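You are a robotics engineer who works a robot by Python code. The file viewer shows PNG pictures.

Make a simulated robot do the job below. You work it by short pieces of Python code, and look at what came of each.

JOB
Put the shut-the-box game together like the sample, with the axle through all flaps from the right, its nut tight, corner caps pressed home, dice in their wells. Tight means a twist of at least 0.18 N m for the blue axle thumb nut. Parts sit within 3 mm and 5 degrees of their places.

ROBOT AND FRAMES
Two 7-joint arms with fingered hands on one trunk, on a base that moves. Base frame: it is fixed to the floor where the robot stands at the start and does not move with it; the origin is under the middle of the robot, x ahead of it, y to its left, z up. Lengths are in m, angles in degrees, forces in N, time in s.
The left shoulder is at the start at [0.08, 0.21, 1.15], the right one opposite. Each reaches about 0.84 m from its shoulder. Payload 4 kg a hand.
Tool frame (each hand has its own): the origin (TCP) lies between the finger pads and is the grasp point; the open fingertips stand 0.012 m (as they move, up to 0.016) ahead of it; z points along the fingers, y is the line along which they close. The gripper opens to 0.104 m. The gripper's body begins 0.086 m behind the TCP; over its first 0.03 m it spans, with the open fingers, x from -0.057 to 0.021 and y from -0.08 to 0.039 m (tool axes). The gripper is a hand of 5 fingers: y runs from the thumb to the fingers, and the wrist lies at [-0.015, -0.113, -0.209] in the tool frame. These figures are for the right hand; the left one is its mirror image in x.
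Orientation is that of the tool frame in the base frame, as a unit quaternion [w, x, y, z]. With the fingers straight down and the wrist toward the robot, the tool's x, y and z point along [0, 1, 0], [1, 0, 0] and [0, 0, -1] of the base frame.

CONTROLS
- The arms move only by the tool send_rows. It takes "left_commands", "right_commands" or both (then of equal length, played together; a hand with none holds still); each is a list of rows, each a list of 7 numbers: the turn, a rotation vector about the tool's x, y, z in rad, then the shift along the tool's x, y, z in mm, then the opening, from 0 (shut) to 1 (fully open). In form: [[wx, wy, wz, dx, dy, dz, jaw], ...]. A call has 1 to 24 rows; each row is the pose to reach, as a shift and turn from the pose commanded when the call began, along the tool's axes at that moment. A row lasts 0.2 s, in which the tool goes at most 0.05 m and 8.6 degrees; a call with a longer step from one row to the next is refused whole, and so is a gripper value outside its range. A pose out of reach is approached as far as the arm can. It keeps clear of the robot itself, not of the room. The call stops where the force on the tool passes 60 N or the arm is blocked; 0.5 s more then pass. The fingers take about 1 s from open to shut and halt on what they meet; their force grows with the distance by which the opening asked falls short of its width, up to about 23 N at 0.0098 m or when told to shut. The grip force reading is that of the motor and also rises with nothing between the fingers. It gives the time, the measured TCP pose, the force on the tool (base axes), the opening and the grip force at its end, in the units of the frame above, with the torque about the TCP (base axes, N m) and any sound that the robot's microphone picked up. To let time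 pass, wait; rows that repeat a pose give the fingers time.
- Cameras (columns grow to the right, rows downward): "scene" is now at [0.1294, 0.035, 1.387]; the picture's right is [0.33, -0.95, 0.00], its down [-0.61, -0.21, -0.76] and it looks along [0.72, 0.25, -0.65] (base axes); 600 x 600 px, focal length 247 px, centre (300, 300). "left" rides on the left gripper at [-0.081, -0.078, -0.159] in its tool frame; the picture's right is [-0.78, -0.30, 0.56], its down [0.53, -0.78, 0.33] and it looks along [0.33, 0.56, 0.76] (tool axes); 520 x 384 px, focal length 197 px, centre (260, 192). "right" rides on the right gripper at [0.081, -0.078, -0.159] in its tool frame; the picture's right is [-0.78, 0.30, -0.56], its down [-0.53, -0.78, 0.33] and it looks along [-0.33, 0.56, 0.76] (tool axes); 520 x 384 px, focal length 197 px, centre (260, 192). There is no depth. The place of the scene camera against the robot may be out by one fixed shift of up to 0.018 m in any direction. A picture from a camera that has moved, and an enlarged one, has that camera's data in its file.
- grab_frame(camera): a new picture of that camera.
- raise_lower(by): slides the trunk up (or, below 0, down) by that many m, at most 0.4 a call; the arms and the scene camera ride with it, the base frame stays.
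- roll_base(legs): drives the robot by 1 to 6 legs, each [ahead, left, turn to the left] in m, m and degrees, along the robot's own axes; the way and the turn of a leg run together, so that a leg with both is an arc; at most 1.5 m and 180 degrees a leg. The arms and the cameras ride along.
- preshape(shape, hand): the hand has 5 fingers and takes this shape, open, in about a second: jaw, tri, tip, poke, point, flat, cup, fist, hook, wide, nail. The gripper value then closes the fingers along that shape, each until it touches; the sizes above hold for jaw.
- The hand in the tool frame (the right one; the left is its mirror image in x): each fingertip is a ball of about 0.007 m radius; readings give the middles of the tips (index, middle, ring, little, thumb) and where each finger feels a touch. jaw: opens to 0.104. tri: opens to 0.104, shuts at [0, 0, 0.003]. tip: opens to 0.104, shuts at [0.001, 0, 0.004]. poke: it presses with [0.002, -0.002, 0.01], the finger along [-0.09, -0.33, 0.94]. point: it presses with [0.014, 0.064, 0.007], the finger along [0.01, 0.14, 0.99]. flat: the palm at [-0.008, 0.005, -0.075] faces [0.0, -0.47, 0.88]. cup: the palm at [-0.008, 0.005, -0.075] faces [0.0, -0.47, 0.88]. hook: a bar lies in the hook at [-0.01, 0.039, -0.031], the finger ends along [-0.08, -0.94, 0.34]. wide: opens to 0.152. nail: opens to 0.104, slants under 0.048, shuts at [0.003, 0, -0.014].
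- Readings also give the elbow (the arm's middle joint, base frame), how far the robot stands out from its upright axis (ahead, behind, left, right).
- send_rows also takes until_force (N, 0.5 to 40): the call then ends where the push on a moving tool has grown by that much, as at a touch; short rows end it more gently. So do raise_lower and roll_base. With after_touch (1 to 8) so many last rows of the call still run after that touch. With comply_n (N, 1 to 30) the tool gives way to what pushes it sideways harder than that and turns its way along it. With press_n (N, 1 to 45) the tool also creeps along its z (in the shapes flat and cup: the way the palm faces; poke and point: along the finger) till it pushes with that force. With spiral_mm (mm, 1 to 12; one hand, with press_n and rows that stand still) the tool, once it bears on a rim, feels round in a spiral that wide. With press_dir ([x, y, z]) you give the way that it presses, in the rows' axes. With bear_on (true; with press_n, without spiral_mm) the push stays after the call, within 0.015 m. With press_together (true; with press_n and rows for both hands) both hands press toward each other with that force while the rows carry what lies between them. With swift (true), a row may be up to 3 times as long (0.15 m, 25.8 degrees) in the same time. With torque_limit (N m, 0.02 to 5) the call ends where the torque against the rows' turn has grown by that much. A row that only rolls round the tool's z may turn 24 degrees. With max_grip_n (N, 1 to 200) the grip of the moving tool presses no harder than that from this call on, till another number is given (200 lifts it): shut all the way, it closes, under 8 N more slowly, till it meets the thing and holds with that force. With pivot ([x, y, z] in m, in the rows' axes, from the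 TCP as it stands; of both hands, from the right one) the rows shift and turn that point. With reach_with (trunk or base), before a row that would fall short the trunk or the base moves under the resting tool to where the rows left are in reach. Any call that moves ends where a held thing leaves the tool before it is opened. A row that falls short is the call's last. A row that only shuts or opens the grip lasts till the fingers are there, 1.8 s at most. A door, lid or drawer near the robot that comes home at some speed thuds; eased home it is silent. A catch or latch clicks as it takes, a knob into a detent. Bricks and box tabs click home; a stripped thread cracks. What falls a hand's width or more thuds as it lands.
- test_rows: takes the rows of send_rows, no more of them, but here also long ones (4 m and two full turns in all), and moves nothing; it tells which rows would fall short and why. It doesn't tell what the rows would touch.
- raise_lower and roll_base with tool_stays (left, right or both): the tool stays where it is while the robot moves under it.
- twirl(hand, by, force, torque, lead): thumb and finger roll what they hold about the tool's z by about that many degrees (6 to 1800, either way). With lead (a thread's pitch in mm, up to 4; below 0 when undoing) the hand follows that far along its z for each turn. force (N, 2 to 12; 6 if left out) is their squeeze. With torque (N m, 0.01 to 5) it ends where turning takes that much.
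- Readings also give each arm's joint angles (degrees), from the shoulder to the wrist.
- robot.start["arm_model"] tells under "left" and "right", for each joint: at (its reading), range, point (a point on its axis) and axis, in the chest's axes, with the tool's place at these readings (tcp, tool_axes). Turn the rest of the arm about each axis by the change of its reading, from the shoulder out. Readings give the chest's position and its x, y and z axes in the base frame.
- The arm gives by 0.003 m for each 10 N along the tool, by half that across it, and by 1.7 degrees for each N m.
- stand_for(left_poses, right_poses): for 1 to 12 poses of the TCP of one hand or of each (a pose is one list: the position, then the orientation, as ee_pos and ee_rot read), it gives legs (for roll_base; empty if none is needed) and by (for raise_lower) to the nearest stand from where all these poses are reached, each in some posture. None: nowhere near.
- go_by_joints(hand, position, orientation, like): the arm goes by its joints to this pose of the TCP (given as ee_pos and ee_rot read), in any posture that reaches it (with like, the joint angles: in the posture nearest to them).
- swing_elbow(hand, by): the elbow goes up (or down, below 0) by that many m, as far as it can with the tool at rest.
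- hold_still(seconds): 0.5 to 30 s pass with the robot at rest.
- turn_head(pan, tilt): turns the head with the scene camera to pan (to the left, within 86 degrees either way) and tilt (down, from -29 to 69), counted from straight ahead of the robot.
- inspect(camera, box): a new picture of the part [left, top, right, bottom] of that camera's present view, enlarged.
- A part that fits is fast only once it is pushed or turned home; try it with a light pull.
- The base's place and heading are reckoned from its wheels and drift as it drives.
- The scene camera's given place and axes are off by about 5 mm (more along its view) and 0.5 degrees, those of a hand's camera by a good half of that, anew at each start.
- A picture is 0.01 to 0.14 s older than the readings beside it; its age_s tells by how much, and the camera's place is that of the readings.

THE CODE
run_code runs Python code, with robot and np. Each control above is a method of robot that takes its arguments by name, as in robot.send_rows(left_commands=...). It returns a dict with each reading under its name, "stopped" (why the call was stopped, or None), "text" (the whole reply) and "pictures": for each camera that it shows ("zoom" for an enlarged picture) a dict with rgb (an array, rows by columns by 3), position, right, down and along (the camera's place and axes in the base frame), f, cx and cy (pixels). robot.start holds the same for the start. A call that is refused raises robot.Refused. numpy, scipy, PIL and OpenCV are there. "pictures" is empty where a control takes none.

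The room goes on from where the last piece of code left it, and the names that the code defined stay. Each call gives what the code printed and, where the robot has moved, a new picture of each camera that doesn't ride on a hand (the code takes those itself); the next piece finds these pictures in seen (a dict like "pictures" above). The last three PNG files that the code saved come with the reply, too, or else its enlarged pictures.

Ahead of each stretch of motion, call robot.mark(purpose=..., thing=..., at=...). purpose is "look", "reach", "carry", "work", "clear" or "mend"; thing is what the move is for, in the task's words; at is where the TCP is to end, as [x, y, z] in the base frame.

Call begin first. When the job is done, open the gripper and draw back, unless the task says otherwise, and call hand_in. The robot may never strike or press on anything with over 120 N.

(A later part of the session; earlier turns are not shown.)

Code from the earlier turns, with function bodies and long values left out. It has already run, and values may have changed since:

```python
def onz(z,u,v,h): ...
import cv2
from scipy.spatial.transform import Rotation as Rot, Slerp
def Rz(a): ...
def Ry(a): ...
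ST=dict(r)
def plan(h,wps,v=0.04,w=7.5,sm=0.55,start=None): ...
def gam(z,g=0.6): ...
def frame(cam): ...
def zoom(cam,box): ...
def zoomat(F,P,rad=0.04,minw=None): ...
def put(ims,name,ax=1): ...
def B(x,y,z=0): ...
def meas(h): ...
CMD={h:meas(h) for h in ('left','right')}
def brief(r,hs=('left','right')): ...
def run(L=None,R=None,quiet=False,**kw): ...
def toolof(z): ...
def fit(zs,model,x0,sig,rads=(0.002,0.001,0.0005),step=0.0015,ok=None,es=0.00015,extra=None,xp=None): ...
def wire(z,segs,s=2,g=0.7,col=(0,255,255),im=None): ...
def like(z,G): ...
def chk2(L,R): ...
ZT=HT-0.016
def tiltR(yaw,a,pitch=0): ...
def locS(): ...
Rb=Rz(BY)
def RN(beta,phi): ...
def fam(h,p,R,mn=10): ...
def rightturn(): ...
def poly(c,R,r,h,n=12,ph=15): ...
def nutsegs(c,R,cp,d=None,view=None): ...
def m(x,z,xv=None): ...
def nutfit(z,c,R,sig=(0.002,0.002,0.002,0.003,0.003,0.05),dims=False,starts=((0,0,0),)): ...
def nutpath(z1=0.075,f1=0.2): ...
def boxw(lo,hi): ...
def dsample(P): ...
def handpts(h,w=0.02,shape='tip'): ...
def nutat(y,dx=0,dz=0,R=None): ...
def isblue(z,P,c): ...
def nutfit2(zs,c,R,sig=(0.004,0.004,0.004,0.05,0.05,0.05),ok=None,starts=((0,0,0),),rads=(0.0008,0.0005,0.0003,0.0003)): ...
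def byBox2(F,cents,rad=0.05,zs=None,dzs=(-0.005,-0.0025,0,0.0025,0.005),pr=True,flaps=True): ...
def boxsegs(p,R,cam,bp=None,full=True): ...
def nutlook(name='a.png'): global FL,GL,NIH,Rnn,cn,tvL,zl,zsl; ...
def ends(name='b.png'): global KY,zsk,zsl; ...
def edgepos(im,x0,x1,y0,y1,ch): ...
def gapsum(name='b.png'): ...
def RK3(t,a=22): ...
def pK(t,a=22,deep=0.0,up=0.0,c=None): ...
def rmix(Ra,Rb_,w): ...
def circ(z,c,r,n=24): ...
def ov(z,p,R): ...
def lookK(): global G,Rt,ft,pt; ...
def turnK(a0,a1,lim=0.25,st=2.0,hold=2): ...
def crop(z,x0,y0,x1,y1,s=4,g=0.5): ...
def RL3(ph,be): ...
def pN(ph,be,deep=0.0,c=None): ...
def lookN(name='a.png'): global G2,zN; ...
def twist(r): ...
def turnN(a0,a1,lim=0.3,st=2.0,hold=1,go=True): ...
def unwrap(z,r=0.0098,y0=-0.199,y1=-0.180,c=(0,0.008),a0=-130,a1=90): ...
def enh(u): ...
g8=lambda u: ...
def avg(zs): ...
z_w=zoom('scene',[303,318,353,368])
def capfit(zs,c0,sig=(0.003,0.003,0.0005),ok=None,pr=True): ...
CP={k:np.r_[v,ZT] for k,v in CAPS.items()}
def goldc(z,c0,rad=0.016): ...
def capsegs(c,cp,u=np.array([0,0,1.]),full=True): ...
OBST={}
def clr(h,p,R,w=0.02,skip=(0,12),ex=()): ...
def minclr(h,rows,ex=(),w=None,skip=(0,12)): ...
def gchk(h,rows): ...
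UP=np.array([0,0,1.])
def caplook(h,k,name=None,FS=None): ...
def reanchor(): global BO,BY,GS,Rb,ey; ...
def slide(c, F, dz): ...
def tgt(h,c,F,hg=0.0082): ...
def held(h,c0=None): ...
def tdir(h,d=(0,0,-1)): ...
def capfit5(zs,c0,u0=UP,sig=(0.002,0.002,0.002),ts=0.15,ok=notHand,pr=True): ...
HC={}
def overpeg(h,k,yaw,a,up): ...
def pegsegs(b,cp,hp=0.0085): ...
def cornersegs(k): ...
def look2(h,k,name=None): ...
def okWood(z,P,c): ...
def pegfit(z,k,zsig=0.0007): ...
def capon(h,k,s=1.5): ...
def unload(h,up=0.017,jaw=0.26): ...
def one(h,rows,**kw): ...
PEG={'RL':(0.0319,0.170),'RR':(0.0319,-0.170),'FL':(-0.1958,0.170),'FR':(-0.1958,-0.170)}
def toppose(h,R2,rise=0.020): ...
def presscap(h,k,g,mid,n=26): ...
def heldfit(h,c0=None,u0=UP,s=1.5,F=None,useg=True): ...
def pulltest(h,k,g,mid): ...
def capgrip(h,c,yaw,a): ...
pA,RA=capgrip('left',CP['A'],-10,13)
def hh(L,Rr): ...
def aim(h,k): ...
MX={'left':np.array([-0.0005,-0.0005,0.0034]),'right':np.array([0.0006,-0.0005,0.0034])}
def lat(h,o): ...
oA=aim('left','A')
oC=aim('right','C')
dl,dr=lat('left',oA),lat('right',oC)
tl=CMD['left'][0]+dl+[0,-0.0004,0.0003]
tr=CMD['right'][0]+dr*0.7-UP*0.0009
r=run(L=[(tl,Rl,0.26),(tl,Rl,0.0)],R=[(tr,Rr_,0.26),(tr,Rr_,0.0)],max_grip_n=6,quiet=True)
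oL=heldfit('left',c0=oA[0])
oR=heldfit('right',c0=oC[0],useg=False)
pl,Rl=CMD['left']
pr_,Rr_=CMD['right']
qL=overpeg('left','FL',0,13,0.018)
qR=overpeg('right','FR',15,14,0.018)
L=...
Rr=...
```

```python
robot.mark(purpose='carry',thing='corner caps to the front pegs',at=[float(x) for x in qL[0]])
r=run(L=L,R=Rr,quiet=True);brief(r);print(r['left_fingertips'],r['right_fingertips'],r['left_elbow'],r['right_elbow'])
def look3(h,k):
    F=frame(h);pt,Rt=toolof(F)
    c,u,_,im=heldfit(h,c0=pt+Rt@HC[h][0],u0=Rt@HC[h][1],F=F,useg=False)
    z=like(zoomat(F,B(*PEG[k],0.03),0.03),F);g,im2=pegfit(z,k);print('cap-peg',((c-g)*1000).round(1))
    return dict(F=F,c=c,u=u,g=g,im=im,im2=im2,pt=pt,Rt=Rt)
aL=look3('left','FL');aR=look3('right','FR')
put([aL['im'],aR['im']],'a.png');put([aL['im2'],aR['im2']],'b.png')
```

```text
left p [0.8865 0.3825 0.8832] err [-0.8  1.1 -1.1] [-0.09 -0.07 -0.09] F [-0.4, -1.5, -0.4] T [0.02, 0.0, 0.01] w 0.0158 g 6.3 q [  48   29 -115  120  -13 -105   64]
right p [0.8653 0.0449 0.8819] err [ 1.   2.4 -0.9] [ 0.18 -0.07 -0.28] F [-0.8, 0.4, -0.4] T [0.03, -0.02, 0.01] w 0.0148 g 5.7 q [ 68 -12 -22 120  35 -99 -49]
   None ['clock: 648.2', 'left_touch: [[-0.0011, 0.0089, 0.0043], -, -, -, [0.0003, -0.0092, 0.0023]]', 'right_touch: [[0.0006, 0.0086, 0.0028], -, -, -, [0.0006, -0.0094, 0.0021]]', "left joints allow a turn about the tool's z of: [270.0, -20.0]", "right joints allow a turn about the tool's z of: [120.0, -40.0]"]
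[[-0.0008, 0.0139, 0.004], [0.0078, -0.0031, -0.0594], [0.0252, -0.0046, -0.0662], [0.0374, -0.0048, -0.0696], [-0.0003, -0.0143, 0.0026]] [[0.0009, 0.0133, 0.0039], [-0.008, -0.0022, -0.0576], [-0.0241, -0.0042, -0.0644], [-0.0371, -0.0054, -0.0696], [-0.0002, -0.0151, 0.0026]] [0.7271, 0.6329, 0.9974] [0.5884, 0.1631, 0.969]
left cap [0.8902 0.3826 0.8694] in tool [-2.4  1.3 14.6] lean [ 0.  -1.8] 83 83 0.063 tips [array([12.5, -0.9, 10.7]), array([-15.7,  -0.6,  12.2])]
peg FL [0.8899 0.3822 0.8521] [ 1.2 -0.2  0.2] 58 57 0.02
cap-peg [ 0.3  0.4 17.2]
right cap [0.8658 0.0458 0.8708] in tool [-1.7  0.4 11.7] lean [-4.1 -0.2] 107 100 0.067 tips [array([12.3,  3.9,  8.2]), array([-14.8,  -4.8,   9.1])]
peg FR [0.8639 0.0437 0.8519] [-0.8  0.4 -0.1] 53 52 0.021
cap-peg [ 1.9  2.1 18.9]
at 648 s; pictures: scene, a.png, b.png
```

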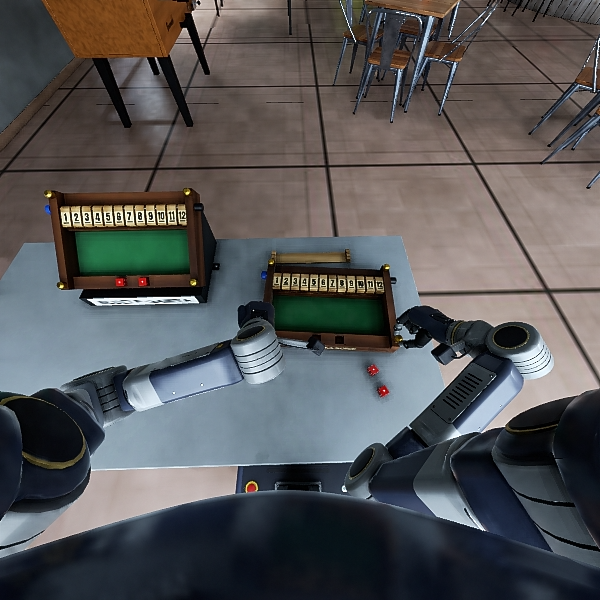

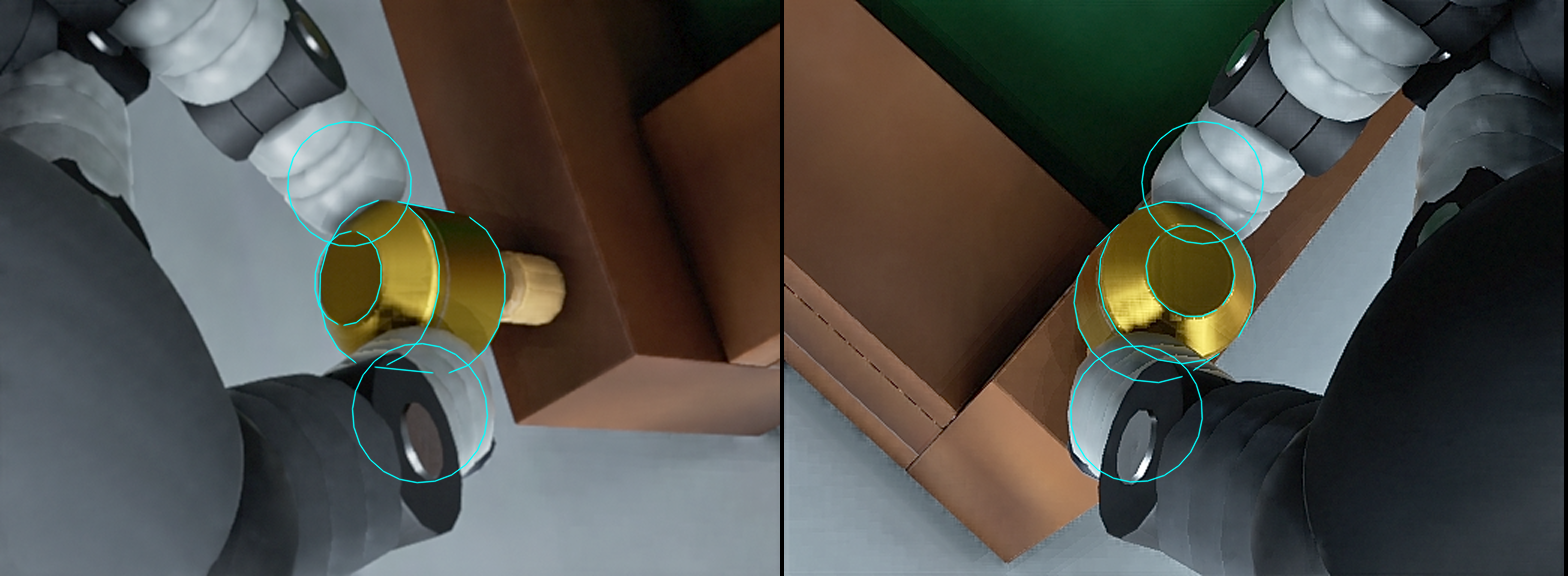

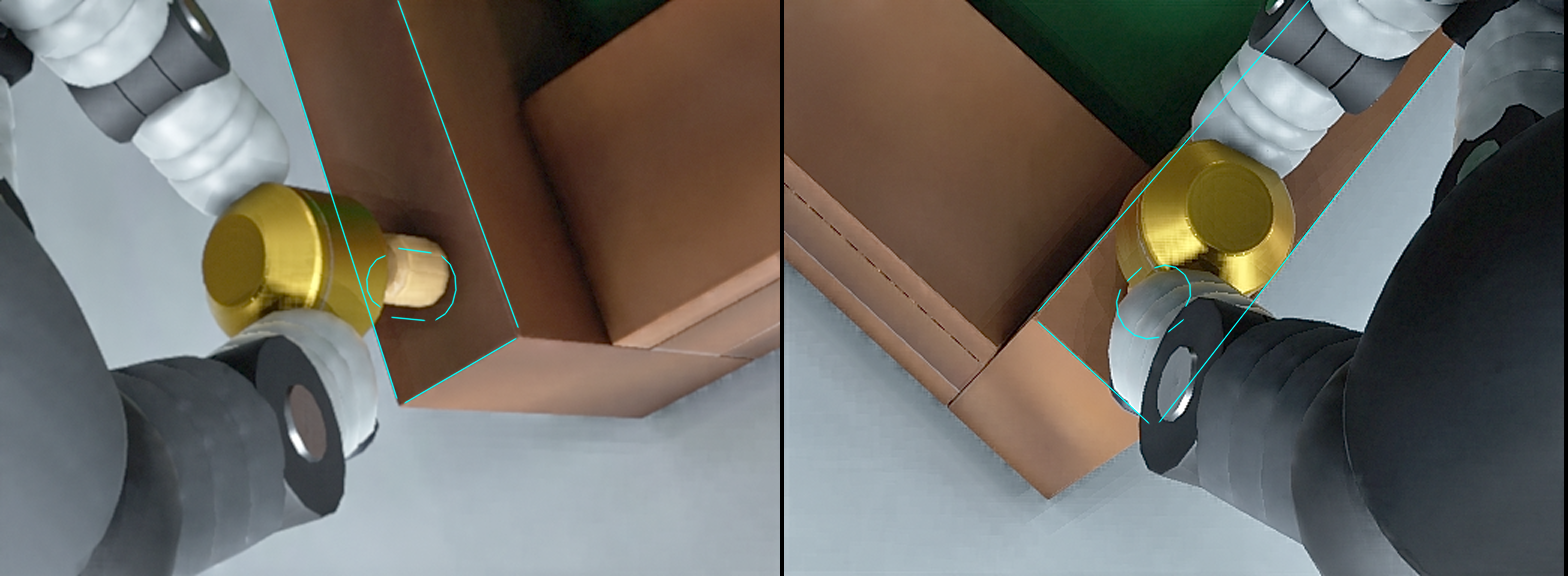

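```python
z=like(zoomat(aL['F'],B(*PEG['FL'],0.026),0.012),aL['F']);g0=aL['g']
m=lambda x,zz,xv=None:pegsegs(g0+Rb@np.r_[x,0],zz['position'],0.008)[:8]
x,inf=fit([z],m,np.array([0.002,0]),(0.002,0.002),rads=(0.001,0.0006,0.0004),step=0.0006);print(x*1000,inf)
i1=wire(z,m(x,z),s=1.3)
PEG['FL']=(-0.1958+x[0],0.170);PEG['FR']=(-0.1958+x[0],-0.170)
GS=locS();zs_=like(zoomat(GS,B(*PEG['FR'],0.033),0.015,minw=24),GS)
cs,us,infs,sgs=capfit5([zs_],aR['c']+B(*PEG['FR'],0.0217)-(aR['g']+Rb@np.array([x[0],0,0])),aR['u'],sig=(0.002,0.002,0.0008))
print('scene: cap-peg',((cs-B(*PEG['FR'],0.0217))*1000).round(1),np.degrees(us[:2]))
put([i1,wire(zs_,pegsegs(B(*PEG['FR'],0.0217),zs_['position'],0.008)+sgs[0],s=1.3,g=0.6)],'a.png')
for a in (aL,aR): a['g']=a['g']+Rb@np.array([x[0],0,0]);print((a['c']-a['g'])*1000)
```

```text
[2.0061 0.4047] {'n': 26, 'inl': 26, 'med': 0.067, 'sd': array([0.0001, 0.0001])}
by box scene [ 0.1 -0.7 -0. ] [ 0.07  0.02 -0.  ] 1146 905 0.053
cap [0.8664 0.0458 0.8707] tilt [-0.8  1.1] 79 74 0.048
scene: cap-peg [-0.3  2.7 18.8] [-3.064   0.5652]
[-1.6907  0.5319 17.2497]
[-0.15    2.2599 18.9119]
at 648 s; pictures: a.png
```

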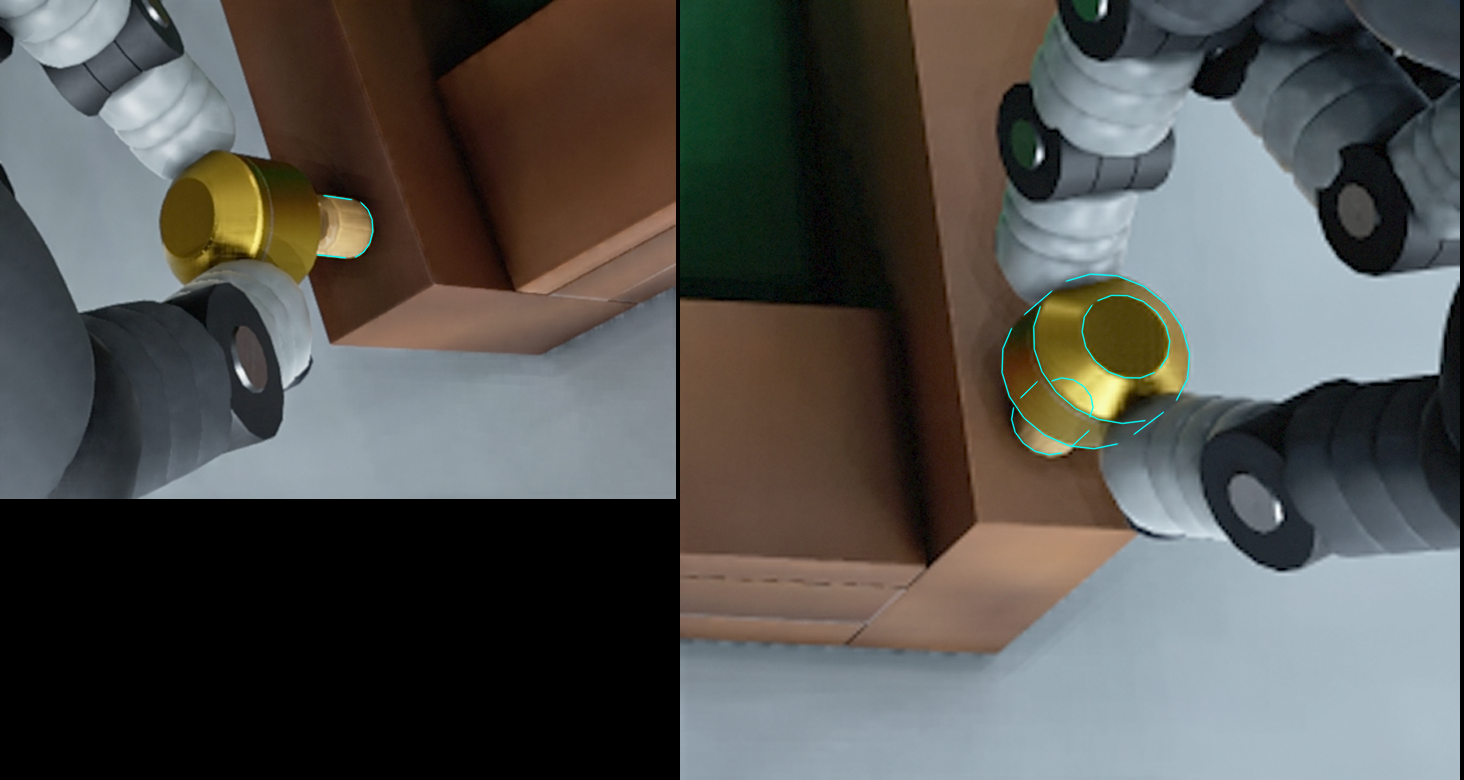

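```python
pl,Rl=CMD['left'];pr_,Rr_=CMD['right']
homeL=pl-np.array([-0.0021,0.0,0.018]);D=Ry(3.0);cb=pr_+Rr_@HC['right'][0];Rr2=D@Rr_;homeR=cb+D@(pr_-cb)-np.array([-0.0002,0.0024,0.0189])
r=run(L=plan('left',[(homeL+UP*0.0115,Rl,0,0.004)]),R=plan('right',[(homeR+UP*0.0115,Rr2,0,0.004)]),quiet=True)
aL=look3('left','FL');aR=look3('right','FR')
GS=locS();zs_=like(zoomat(GS,B(*PEG['FR'],0.033),0.015,minw=24),GS)
cs,us,infs,sgs=capfit5([zs_],aR['c']+B(*PEG['FR'],0.0217)-aR['g'],aR['u'],sig=(0.002,0.002,0.0008));ds=cs-B(*PEG['FR'],0.0217)
print('scene: cap-peg',(ds*1000).round(1),np.degrees(us[:2]))
put([aL['im2'],aR['im2']],'b.png')
eL=aL['c']-aL['g'];eL=slide(aL['c'],aL['F'],(0.0115-eL[2])*0.7)-aL['g'];eR=(aR['c']-aR['g']+ds)/2;print(eL*1000,eR*1000)
```

```text
left cap [0.8924 0.3825 0.8637] in tool [-2.3  1.4 14.8] lean [-0.  -1.7] 82 78 0.078 tips [array([12.4, -1. , 10.9]), array([-15.8,  -0.7,  12.3])]
peg FL [0.8927 0.383  0.852 ] [1.9 0.7 0.1] 43 39 0.013
cap-peg [-0.3 -0.5 11.7]
right cap [0.8666 0.0426 0.8619] in tool [-1.8  0.5 12. ] lean [-1.2 -0.5] 108 102 0.051 tips [array([12.6,  3.8,  8. ]), array([-14.5,  -4.8,  10.2])]
peg FR [0.8668 0.043  0.852 ] [ 0.1 -0.1  0.1] 23 18 0.073
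cap-peg [-0.2 -0.4  9.9]
by box scene [ 0.2 -0.6 -0. ] [ 0.07  0.02 -0.  ] 1158 920 0.056
cap [0.8661 0.0417 0.8618] tilt [-0.8  0.4] 79 73 0.07
scene: cap-peg [-0.6 -1.4  9.8] [-0.7323  0.2958]
[-0.2187 -0.4378 11.5453] [-0.3945 -0.9088  9.8632]
at 649 s; pictures: scene, b.png
```

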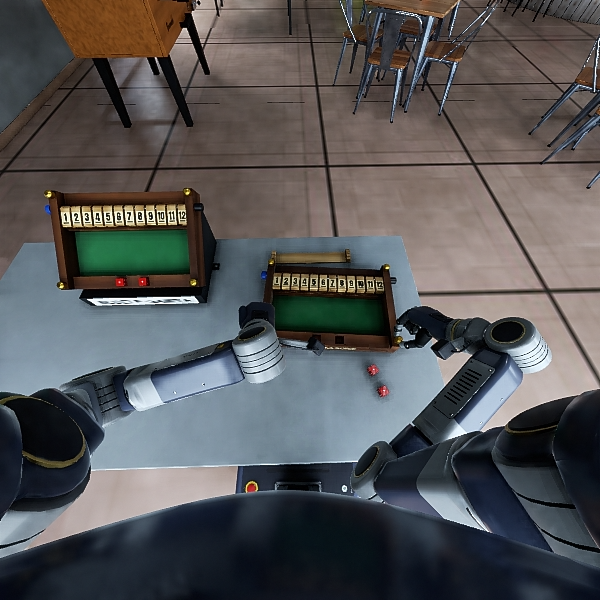

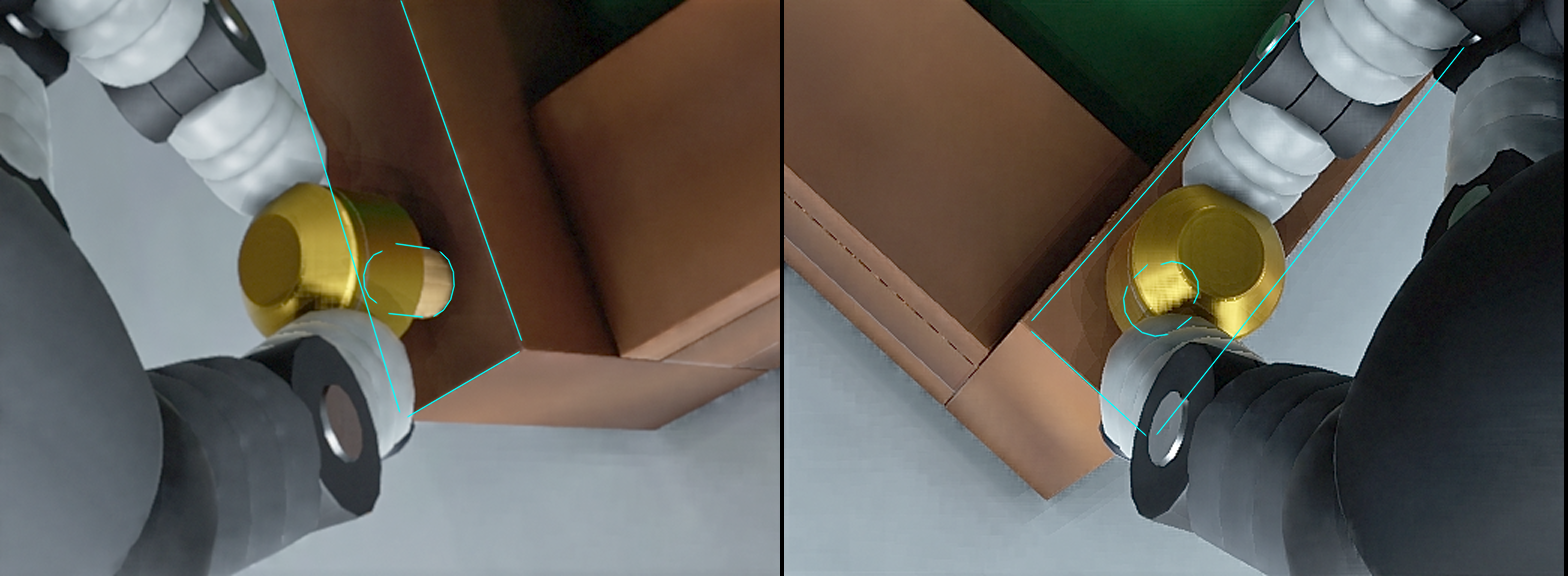

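```python
pl,Rl=CMD['left'];pr_,Rr_=CMD['right']
homeL=pl-np.array([-0.0005,-0.0008,0.0119]);homeR=pr_-np.array([-0.0006,-0.0013,0.0098])
L=plan('left',[(homeL+UP*0.0097,Rl,0,0.002),(homeL+UP*0.0013,Rl,0,0.002)]);Rr=plan('right',[(homeR+UP*0.0094,Rr_,0,0.0011),(homeR+UP*0.0013,Rr_,0,0.002)])
r=run(L=L,R=Rr,until_force=3.5,quiet=True);brief(r);print('above home',(meas('left')[0]-homeL)*1000,(meas('right')[0]-homeR)*1000)
aL=look3('left','FL');aR=look3('right','FR')
GS=locS();zs_=like(zoomat(GS,B(*PEG['FR'],0.033),0.015,minw=24),GS)
cs,us,infs,sgs=capfit5([zs_],B(*PEG['FR'],0.0237),aR['u'],sig=(0.002,0.002,0.001));ds=cs-B(*PEG['FR'],0.0217)
print('scene: cap-peg',(ds*1000).round(1),np.degrees(us[:2]))
put([aL['im2'],wire(zs_,sgs[0],s=0.96,g=0.6)],'b.png')
```

```text
left p [0.8903 0.3828 0.8675] err [0.4 0.6 0.3] [-0.09 -0.07 -0.09] F [-0.5, -0.5, 1.3] T [-0.05, -0.03, 0.0] w 0.0158 g 5.8 q [  50   30 -118  117  -13 -102   66]
right p [0.8667 0.042  0.8662] err [ 0.9  0.6 -0.7] [ 0.21 -0.19 -0.18] F [-0.7, 0.4, -0.3] T [0.02, 0.01, 0.02] w 0.0148 g 5.5 q [ 67 -11 -23 117  32 -98 -48]
   None ['clock: 650.9', 'left_touch: [[-0.0006, 0.0088, 0.0036], -, -, -, [-0.0003, -0.009, 0.0035]]', 'right_touch: [[0.0002, 0.0078, 0.0029], -, -, -, [-0.0002, -0.0089, 0.0035]]', "left joints allow a turn about the tool's z of: [260.0, -30.0]", "right joints allow a turn about the tool's z of: [110.0, -40.0]"]
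above home [0.4281 0.5773 1.5784] [0.9446 0.5908 0.6046]
left cap [0.8918 0.3832 0.8532] in tool [-2.5  1.2 14.2] lean [-0.4 -1.2] 81 80 0.042 tips [array([12.7, -0.7, 10.3]), array([-15.7,  -1.1,  12.3])]
peg FL [0.8916 0.3829 0.852 ] [0.8 0.5 0.1] 25 24 0.024
cap-peg [0.2 0.4 1.1]
right cap [0.8669 0.0441 0.8548] in tool [-1.   0.2 12.2] lean [ 0.  -3.8] 102 94 0.057 tips [array([11. ,  3.4,  9. ]), array([-12.7,  -4.5,   9.5])]
peg FR [0.867  0.043  0.8519] [ 0.2 -0.2  0. ] 11 8 0.063
cap-peg [-0.1  1.2  2.8]
by box scene [ 0.1 -0.7 -0. ] [ 0.07  0.01 -0.  ] 1143 924 0.056
cap [0.8666 0.0436 0.8539] tilt [-0.8  0. ] 66 61 0.058
scene: cap-peg [-0.1  0.4  1.9] [ 0.0588 -3.0832]
at 651 s; pictures: scene, b.png
```

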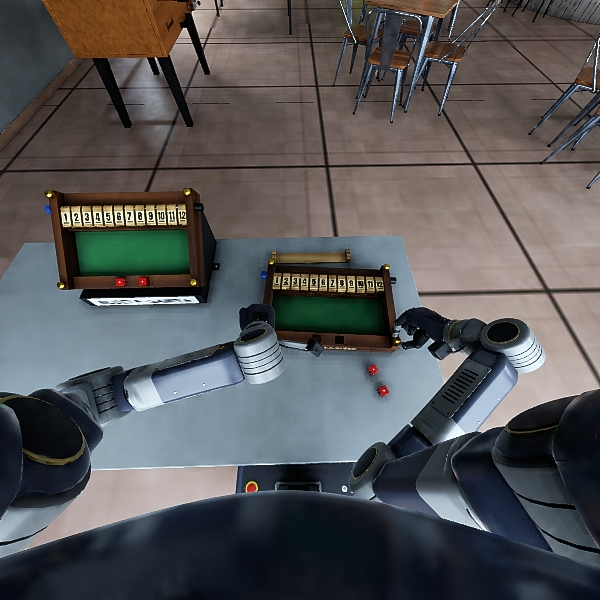

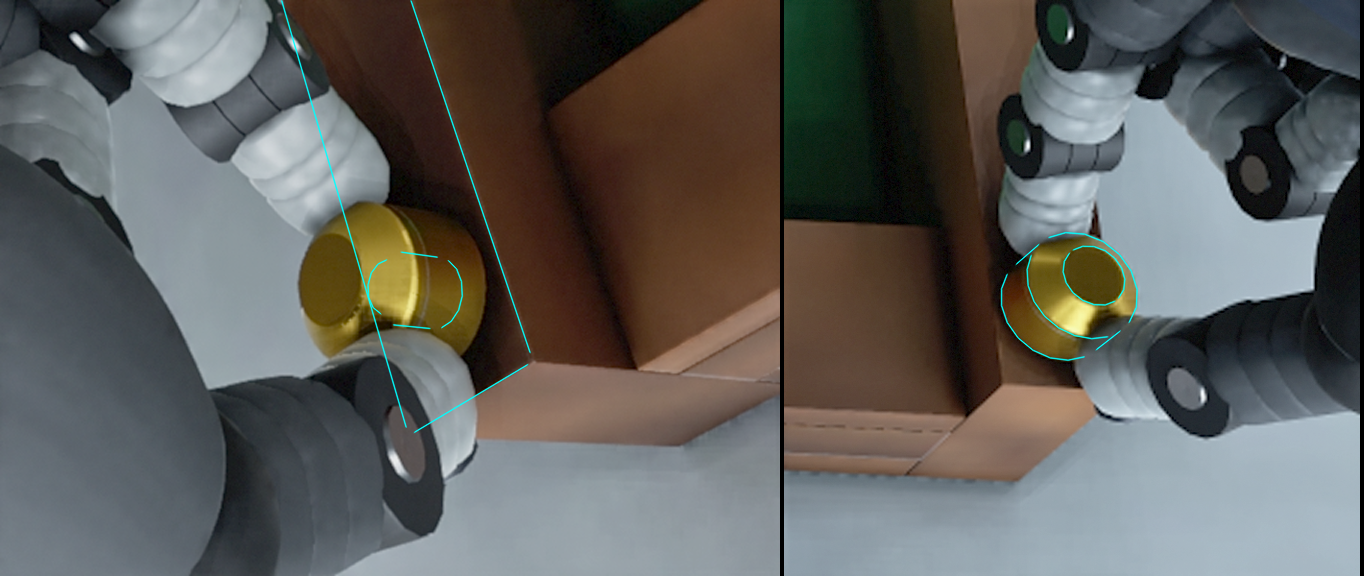

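```python
L=toppose('left',tiltR(12,0,0));Rr=toppose('right',tiltR(25,0,0));print(minclr('left',L),minclr('right',Rr),chk2(L,Rr)[0],gchk('left',L),gchk('right',Rr))
robot.mark(purpose='work',thing='front corner caps (press home)',at=[float(x) for x in aL['g']+UP*0.027])
r=run(L=L,R=Rr,quiet=True);brief(r)
def capon(h,k,s=1.5):
    F=frame(h);z=like(zoomat(F,B(*PEG[k],0.03),0.03),F);g,_=pegfit(z,k)
    c,u,_,im=heldfit(h,c0=g,F=F,s=s,useg=False);pt,Rt=toolof(F);ft=np.array(ST[h+'_fingertips']);mid=pt+Rt@(ft[0]+ft[4])/2
    print('cap-peg',((c-g)*1000).round(1),'tips mid - peg',((mid-g)*1000).round(1));return g,c,mid,im
oL=capon('left','FL');oR=capon('right','FR');put([oL[3],oR[3]],'a.png')
for o in (oL,oR): assert np.linalg.norm((o[1]-o[0])[:2])<0.002 and (o[1]-o[0])[2]<0.004
def gm(o): return np.r_[(o[0][:2]+o[1][:2])/2,o[0][2]]
r=presscap('left','FL',gm(oL),oL[2])
r=unload('left',up=0.016);brief(r,('left',))
oR=capon('right','FR')
r=presscap('right','FR',gm(oR),oR[2])
oR2=capon('right','FR');oL2=capon('left','FL');put([oL2[3],oR2[3]],'b.png')
```

```text
{'box': (14, 0), 'peg': (21, 0)} {'box': (13, 0), 'peg': (21, 0)} every row is in reach (17, [73, 20, -127, 123, -18, -96, 66]) (17, [67, -16, -26, 125, 27, -95, -62])
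left p [0.8892 0.3849 0.8864] err [-0.7  1.9 -0.9] [-0.09  0.07  0.02] F [0.3, 0.0, -1.0] T [-0.01, -0.01, 0.0] w 0.0087 g 6.5 q [  60   29 -121  123  -12 -100   77]
right p [0.8671 0.0431 0.8867] err [ 1.8  0.8 -0.3] [ 0.11 -0.47 -0.19] F [-0.6, 0.2, 0.0] T [0.02, 0.03, 0.02] w 0.0116 g 0.4 q [ 63 -16 -22 125  28 -94 -62]
   None ['clock: 653.4', "left joints allow a turn about the tool's z of: [90.0, -30.0]", "right joints allow a turn about the tool's z of: [20.0, -40.0]"]
peg FL [0.8929 0.3839 0.8521] [2.1 1.6 0.2] 46 46 0.02
left cap [0.8929 0.3845 0.8528] in tool [ 0.   2.1 35.5] lean [-0.  -0.4] 98 96 0.045 tips [array([ 6.4,  0.4, 32.4]), array([-10.8,  -3.2,  33.5])]
cap-peg [-0.   0.6  0.7] tips mid - peg [-2.2 -0.8 33.7]
peg FR [0.8667 0.0437 0.8521] [-0.   0.5  0.1] 82 75 0.018
right cap [0.8666 0.0437 0.8542] in tool [ 0.9 -0.3 33.1] lean [-1.   0.6] 116 114 0.066 tips [array([11.9,  5.6, 28.9]), array([-9.5, -6.4, 30.4])]
cap-peg [-0.1  0.   2.1] tips mid - peg [ 1.1 -0.4 31.8]
left p [0.8916 0.3844 0.8748] err [-0.5  0.3 -6.4] [-0.45 -0.37 -0.07] F [-3.4, 0.0, 27.5] T [0.0, 0.13, -0.01] w 0.0001 g 5.2 q [  61   30 -123  122  -12  -97   79]
   None ['clock: 655.3', 'left_mean force: [-2.03, -0.21, 19.62]', 'left_touch: [[-0.0012, 0.0028, 0.0071], -, -, -, [0.0001, -0.0043, 0.0084]]', 'right_mean force: [-0.09, -0.07, 0.12]', "left joints allow a turn about the tool's z of: [90.0, -130.0]", 'heard: snap']
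[-0.0005, 0.0055, 0.0041] [-0.0006, -0.0052, 0.0033]
left p [0.8921 0.3846 0.8809] err [0. 0. 0.] [0. 0. 0.] F [-0.5, 0.2, 0.4] T [-0.01, -0.03, -0.02] w 0.0254 g 0.2 q [  60   30 -121  122  -12  -98   77]
   None ['clock: 656.6', "left joints allow a turn about the tool's z of: [90.0, -30.0]"]
peg FR [0.8667 0.0437 0.8521] [0.  0.5 0.2] 70 62 0.023
right cap [0.867  0.0436 0.8534] in tool [ 0.3 -0.1 34. ] lean [-0.6  0.5] 112 105 0.055 tips [array([ 7.8,  4.2, 30.1]), array([-9.2, -4.9, 30.7])]
cap-peg [ 0.3 -0.1  1.2] tips mid - peg [-0.4 -0.4 31.6]
right p [0.8671 0.0436 0.875 ] err [ 1.2  1.  -7.9] [-0.24 -0.8  -0.25] F [-4.0, -0.8, 24.3] T [-0.01, 0.09, -0.03] w 0.0 g 5.3 q [ 62 -17 -21 124  28 -92 -64]
   None ['clock: 658.3', 'left_mean force: [0.06, 0.17, -0.24]', 'right_mean force: [-3.68, -0.8, 24.52]', 'right_touch: [[0.0008, 0.0035, 0.0064], -, -, -, [-0.0001, -0.0033, 0.0084]]', "right joints allow a turn about the tool's z of: [20.0, -40.0]", 'heard: snap']
[0.0006, 0.0048, 0.0039] [-0.0001, -0.0052, 0.0033]
peg FR [0.8678 0.0418 0.8521] [ 1.1 -1.4  0.1] 23 18 0.029
right cap [0.8682 0.0438 0.8513] in tool [-0.3 -0.2 25.6] lean [-0.   0.1] 79 78 0.024 tips [array([ 3.9,  3. , 21.7]), array([-4.9, -1.8, 22.2])]
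cap-peg [ 0.4  1.9 -0.7] tips mid - peg [-0.2  2.5 21.3]
peg FL [0.8911 0.3838 0.8518] [ 0.3  1.5 -0.1] 49 48 0.019
left cap [0.8914 0.3846 0.8504] in tool [-1.3  0.2 31.5] lean [-0.1 -0.5] 109 107 0.037 tips [array([18.8,  5.4, 27.3]), array([-22.6,  -3.5,  28.6])]
cap-peg [ 0.4  0.7 -1.4] tips mid - peg [-1.6  1.7 26.5]
at 658 s; pictures: scene, a.png, b.png
```

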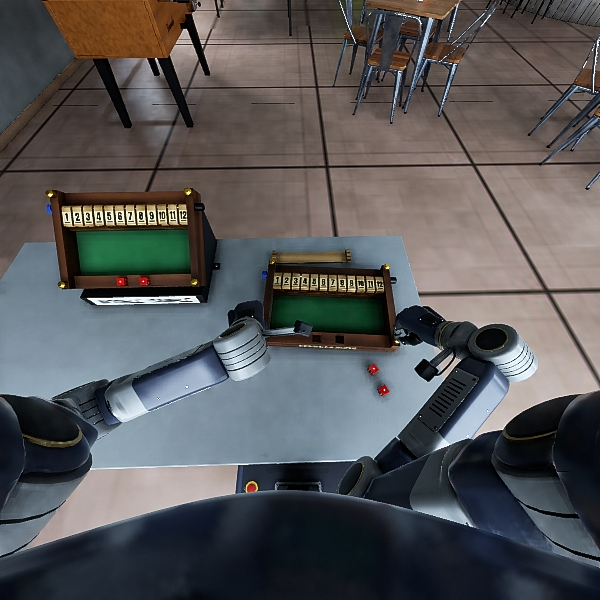

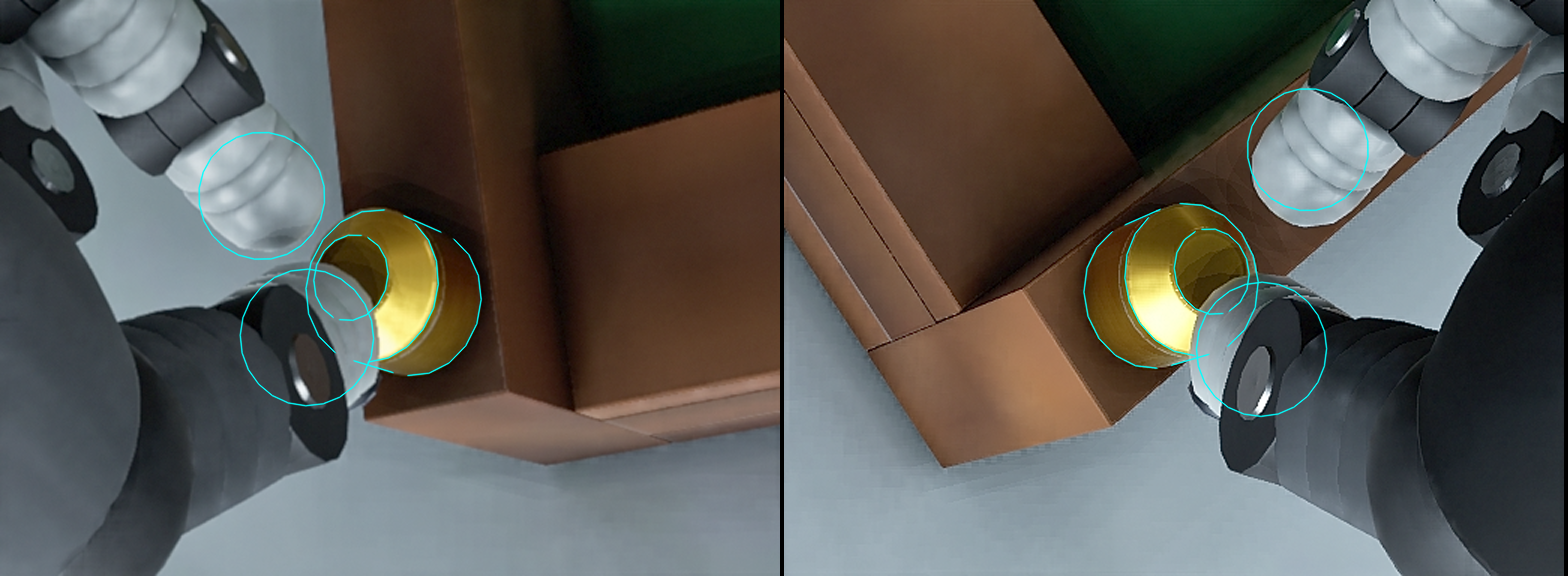

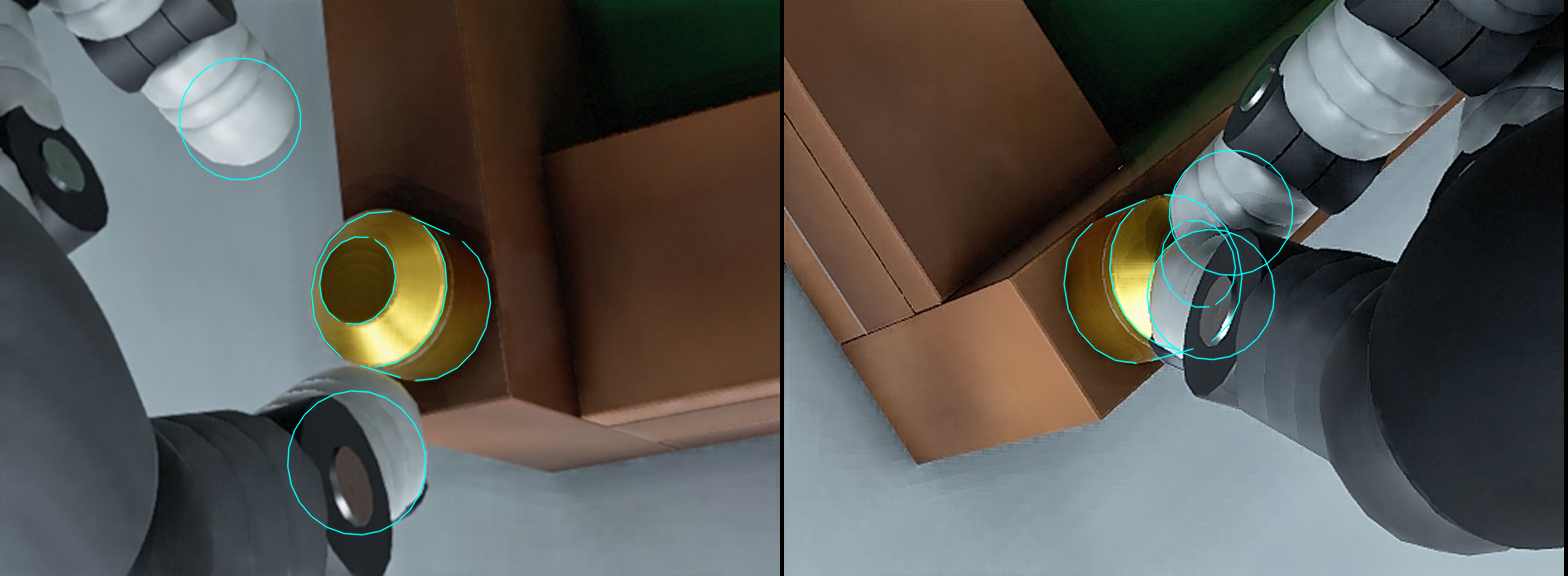

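```python
r=unload('right',up=0.015);brief(r,('right',))
oL=capon('left','FL');oR=capon('right','FR')
tt={}
for h,o in (('left',oL),('right',oR)): tt[h]=(CMD[h][0]+(gm(o)+UP*0.0102-o[2]),CMD[h][1])
robot.mark(purpose='work',thing='front corner caps (light pull)',at=[float(x) for x in tt['left'][0]])
L=plan('left',[(*tt['left'],0.25)],v=0.008);Rr=plan('right',[(*tt['right'],0.25)],v=0.008);n=max(len(L),len(Rr))
L+=[L[-1]]*(n-len(L))+[(*tt['left'],0.0)];Rr+=[Rr[-1]]*(n-len(Rr))+[(*tt['right'],0.0)]
r=run(L=L,R=Rr,quiet=True,max_grip_n=8);brief(r);z0={h:meas(h)[0][2] for h in tt}
pu=lambda h:[(tt[h][0]+UP*d,tt[h][1],0.0) for d in (0.0011,0.0022,0.0022,0.0022)]
r=run(L=pu('left'),R=pu('right'),quiet=True)
for h in tt: print(h,'pull',r.get(h+'_mean force'),'rose',round((meas(h)[0][2]-z0[h])*1000,1))
print([l for l in r['text'].split('\n') if 'heard' in l])
oL=capon('left','FL');oR=capon('right','FR');put([oL[3],oR[3]],'a.png')
OBST['FL']=B(*PEG['FL'],0.0277);OBST['FR']=B(*PEG['FR'],0.0277)
z_d=zoom('scene',[358,360,398,400]);put([gam(z_d,0.7),gam(z_w,0.55)],'b.png');print(z_w['position'],frame('scene')['position'])
```

```text
right p [0.866  0.0429 0.8805] err [0. 0. 0.] [0. 0. 0.] F [-0.3, -1.1, -0.4] T [-0.06, -0.01, -0.01] w 0.0265 g 0.1 q [ 62 -17 -21 125  28 -93 -62]
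   None ['clock: 659.6', "right joints allow a turn about the tool's z of: [20.0, -40.0]"]
peg FL [0.8925 0.3838 0.8519] [ 1.7  1.5 -0.1] 45 44 0.025
left cap [0.8928 0.3843 0.8509] in tool [ 0.2 -0.9 32.1] lean [-0.1 -0.2] 110 108 0.039 tips [array([20.2,  4.1, 27.8]), array([-21.2,  -4.7,  29.2])]
cap-peg [ 0.3  0.4 -1. ] tips mid - peg [-0.2  0.2 27.5]
peg FR [0.8685 0.0443 0.8522] [1.7 1.1 0.3] 77 73 0.024
right cap [0.8677 0.0445 0.8538] in tool [ 0.  -1.2 28.9] lean [-1.2  0.6] 138 134 0.071 tips [array([18.6,  8.1, 24.2]), array([-17.9,  -8.2,  25.7])]
cap-peg [-0.8  0.2  1.6] tips mid - peg [-0.5  0.1 26.5]
left p [0.8925 0.3851 0.864 ] err [0.  0.4 0.4] [ 0.02 -0.16 -0.  ] F [1.4, 0.0, 1.4] T [0.02, -0.05, -0.02] w 0.0132 g 7.9 q [  61   31 -124  120  -12  -95   80]
right p [0.8667 0.0426 0.8647] err [ 0.6 -0.3  0.5] [-0.13  0.22  0.  ] F [-0.4, -1.2, -0.8] T [-0.02, 0.03, 0.0] w 0.0151 g 8.2 q [ 62 -18 -20 122  28 -90 -65]
   None ['clock: 662.5', 'left_touch: [[-0.0009, 0.0075, 0.0057], -, -, -, [-0.001, -0.0125, 0.0029]]', 'right_touch: [[0.0005, 0.0077, 0.0026], -, -, -, [-0.0003, -0.0107, 0.0025]]', "left joints allow a turn about the tool's z of: [90.0, -130.0]", "right joints allow a turn about the tool's z of: [20.0, -40.0]"]
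left pull [2.46, 0.42, -2.57] rose 2.3
right pull [-1.32, -0.49, -1.72] rose 1.0
[]
peg FL [0.8894 0.3829 0.8519] [-1.4  0.6 -0.1] 17 14 0.027
left cap [0.8933 0.383  0.8513] in tool [-0.5 -1.3 15.7] lean [-0.2 -0.3] 95 94 0.042 tips [array([10.4,  2.2, 10.6]), array([-16.2,  -3.4,  12.4])]
cap-peg [ 3.9  0.  -0.6] tips mid - peg [ 1.  -0.6 10.9]
peg FR [0.8682 0.0431 0.852 ] [ 1.4 -0.1  0.1] 1 1 0.038
right cap [0.8678 0.0444 0.8525] in tool [ 0.3 -0.1 14.4] lean [-1.6  0.4] 120 116 0.058 tips [array([11.1,  6.4, 10.1]), array([-14. ,  -7.5,  11.6])]
cap-peg [-0.4  1.4  0.4] tips mid - peg [-1.8  0.8 11.3]
[0.6706 0.2914 1.4512] [0.6697 0.2921 1.453 ]
at 663 s; pictures: scene, a.png, b.png
```

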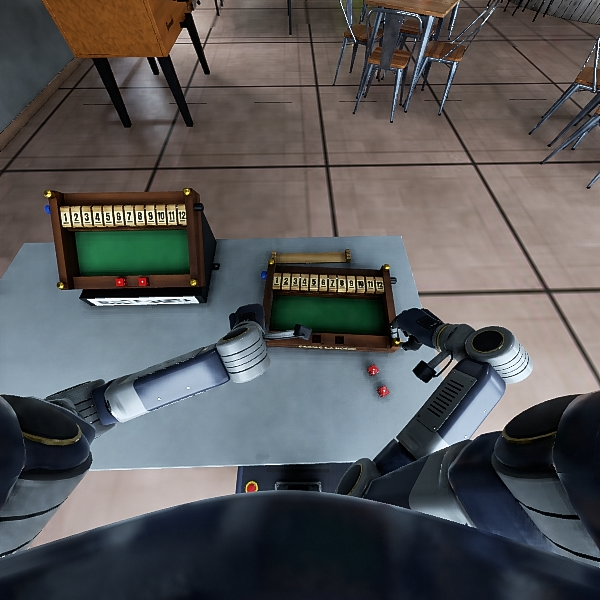

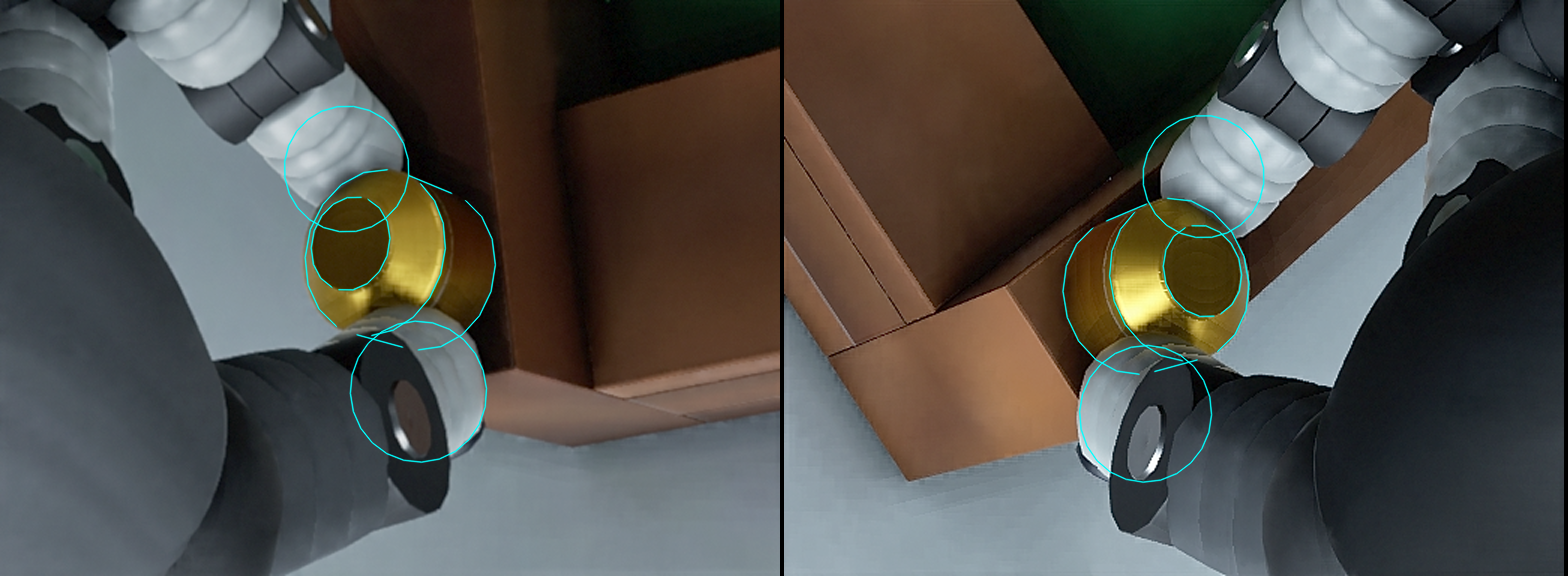

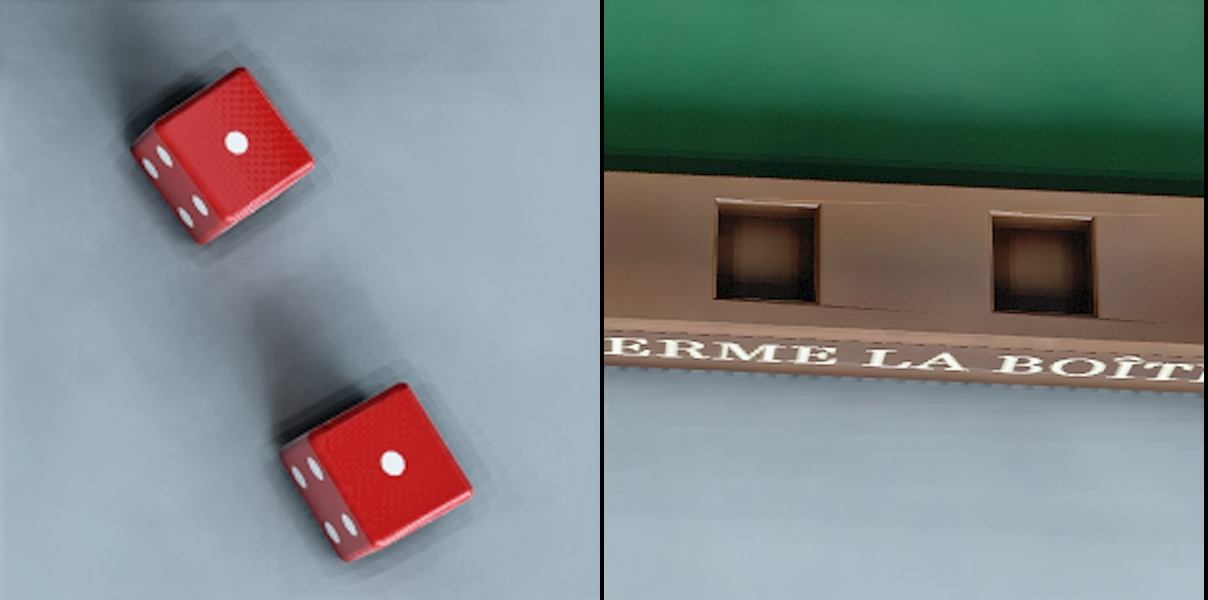

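```python
def diesegs(c,R,s,cp,bev=0.0008):
    """silhouette edges of a bevelled cube, c = centre"""
    h=s/2;q=R.T@(cp-c);vis=lambda ax,sg: q[ax]*sg>h;S=[]
    for ax in range(3):
        a,b=[i for i in range(3) if i!=ax]
        for sa in (-1,1):
            for sb in (-1,1):
                if vis(a,sa)!=vis(b,sb):
                    P=np.zeros((2,3));P[:,a]=sa*(h-bev*0.3);P[:,b]=sb*(h-bev*0.3);P[:,ax]=(-h+0.002,h-0.002);S.append(tuple(c+P@R.T))
    return S
def okRed(z,P,c):
    v=z['rgb'][max(0,int(c[1])-5):int(c[1])+6,max(0,int(c[0])-5):int(c[0])+6].reshape(-1,3).astype(float)
    return len(v)>0 and np.mean((v[:,0]>1.45*v[:,1]+8)&(v[:,2]>0.75*v[:,1]))>0.15
def diefit(zs,c0,R0,s0=0.019,sig=(0.002,0.002,0.0003,0.003,0.003,0.1,0.001),pr=True):
    def pose(x): return c0+x[:3],Rot.from_rotvec(x[3:6]).as_matrix()@R0,s0+x[6]
    def m(x,z,xv=None):
        c,R,s=pose(x);cv,Rv,_=pose(x if xv is None else xv);return diesegs(c,R,s,c+R@(Rv.T@(z['position']-cv)))
    x,inf=fit(zs,m,np.zeros(7),sig,rads=(0.003,0.0015,0.0008,0.0004),step=0.0007,ok=okRed);c,R,s=pose(x)
    if pr: print('die',c.round(4),'yaw',round(np.degrees(np.arctan2(R[1,0],R[0,0])),1),'lean',np.degrees(R[:2,2]).round(1),'s',round(s*1000,2),inf['n'],inf['inl'],inf['med'])
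    return c,R,s,inf,[m(x,z) for z in zs]
DI=[];im=None
for (u,v),(u4,v4),(u5,v5) in (((236,143),(157,122),(243,67)),((392,464),(309,432),(403,382))):
    t=onz(z_d,u,v,ZT+0.019);a=onz(z_d,u4,v4,ZT+0.019);b=onz(z_d,u5,v5,ZT+0.019);yaw=np.degrees(np.arctan2(*(a-b)[1::-1]));print(t,yaw,np.linalg.norm(a-b))
    c,R,s,inf,sg=diefit([z_d],t-UP*0.0095,Rz(yaw));DI.append((c,R,s));im=wire(z_d,sg[0],s=1.3,im=im)
GS=locS();zw=[like(zoom('scene',[318,326,356,352]),GS)]
for h in ('left','right'):
    F=frame(h);z=zoomat(F,B(-0.18,0,0.0),0.06)
    if z is not None: zw.append(like(z,F))
put([im]+[gam(z,0.55) for z in zw[:1]],'a.png');put([cv2.resize(gam(z,0.6),None,fx=1.5,fy=1.5) for z in zw[1:]],'b.png')
```

```text
[0.8056 0.1005 0.8195] 119.08490772005494 0.01839371009786229
die [0.8062 0.1009 0.81  ] yaw 119.3 lean [0. 0.] s 18.86 75 65 0.061
[0.7539 0.0835 0.8195] 113.98459248505931 0.018336551020161875
die [0.7545 0.0835 0.81  ] yaw 114.9 lean [-0. -0.] s 19.2 85 71 0.036
by box scene [ 0.1 -0.9 -0. ] [0.09 0.02 0.  ] 1178 936 0.051
at 663 s; pictures: a.png, b.png
```

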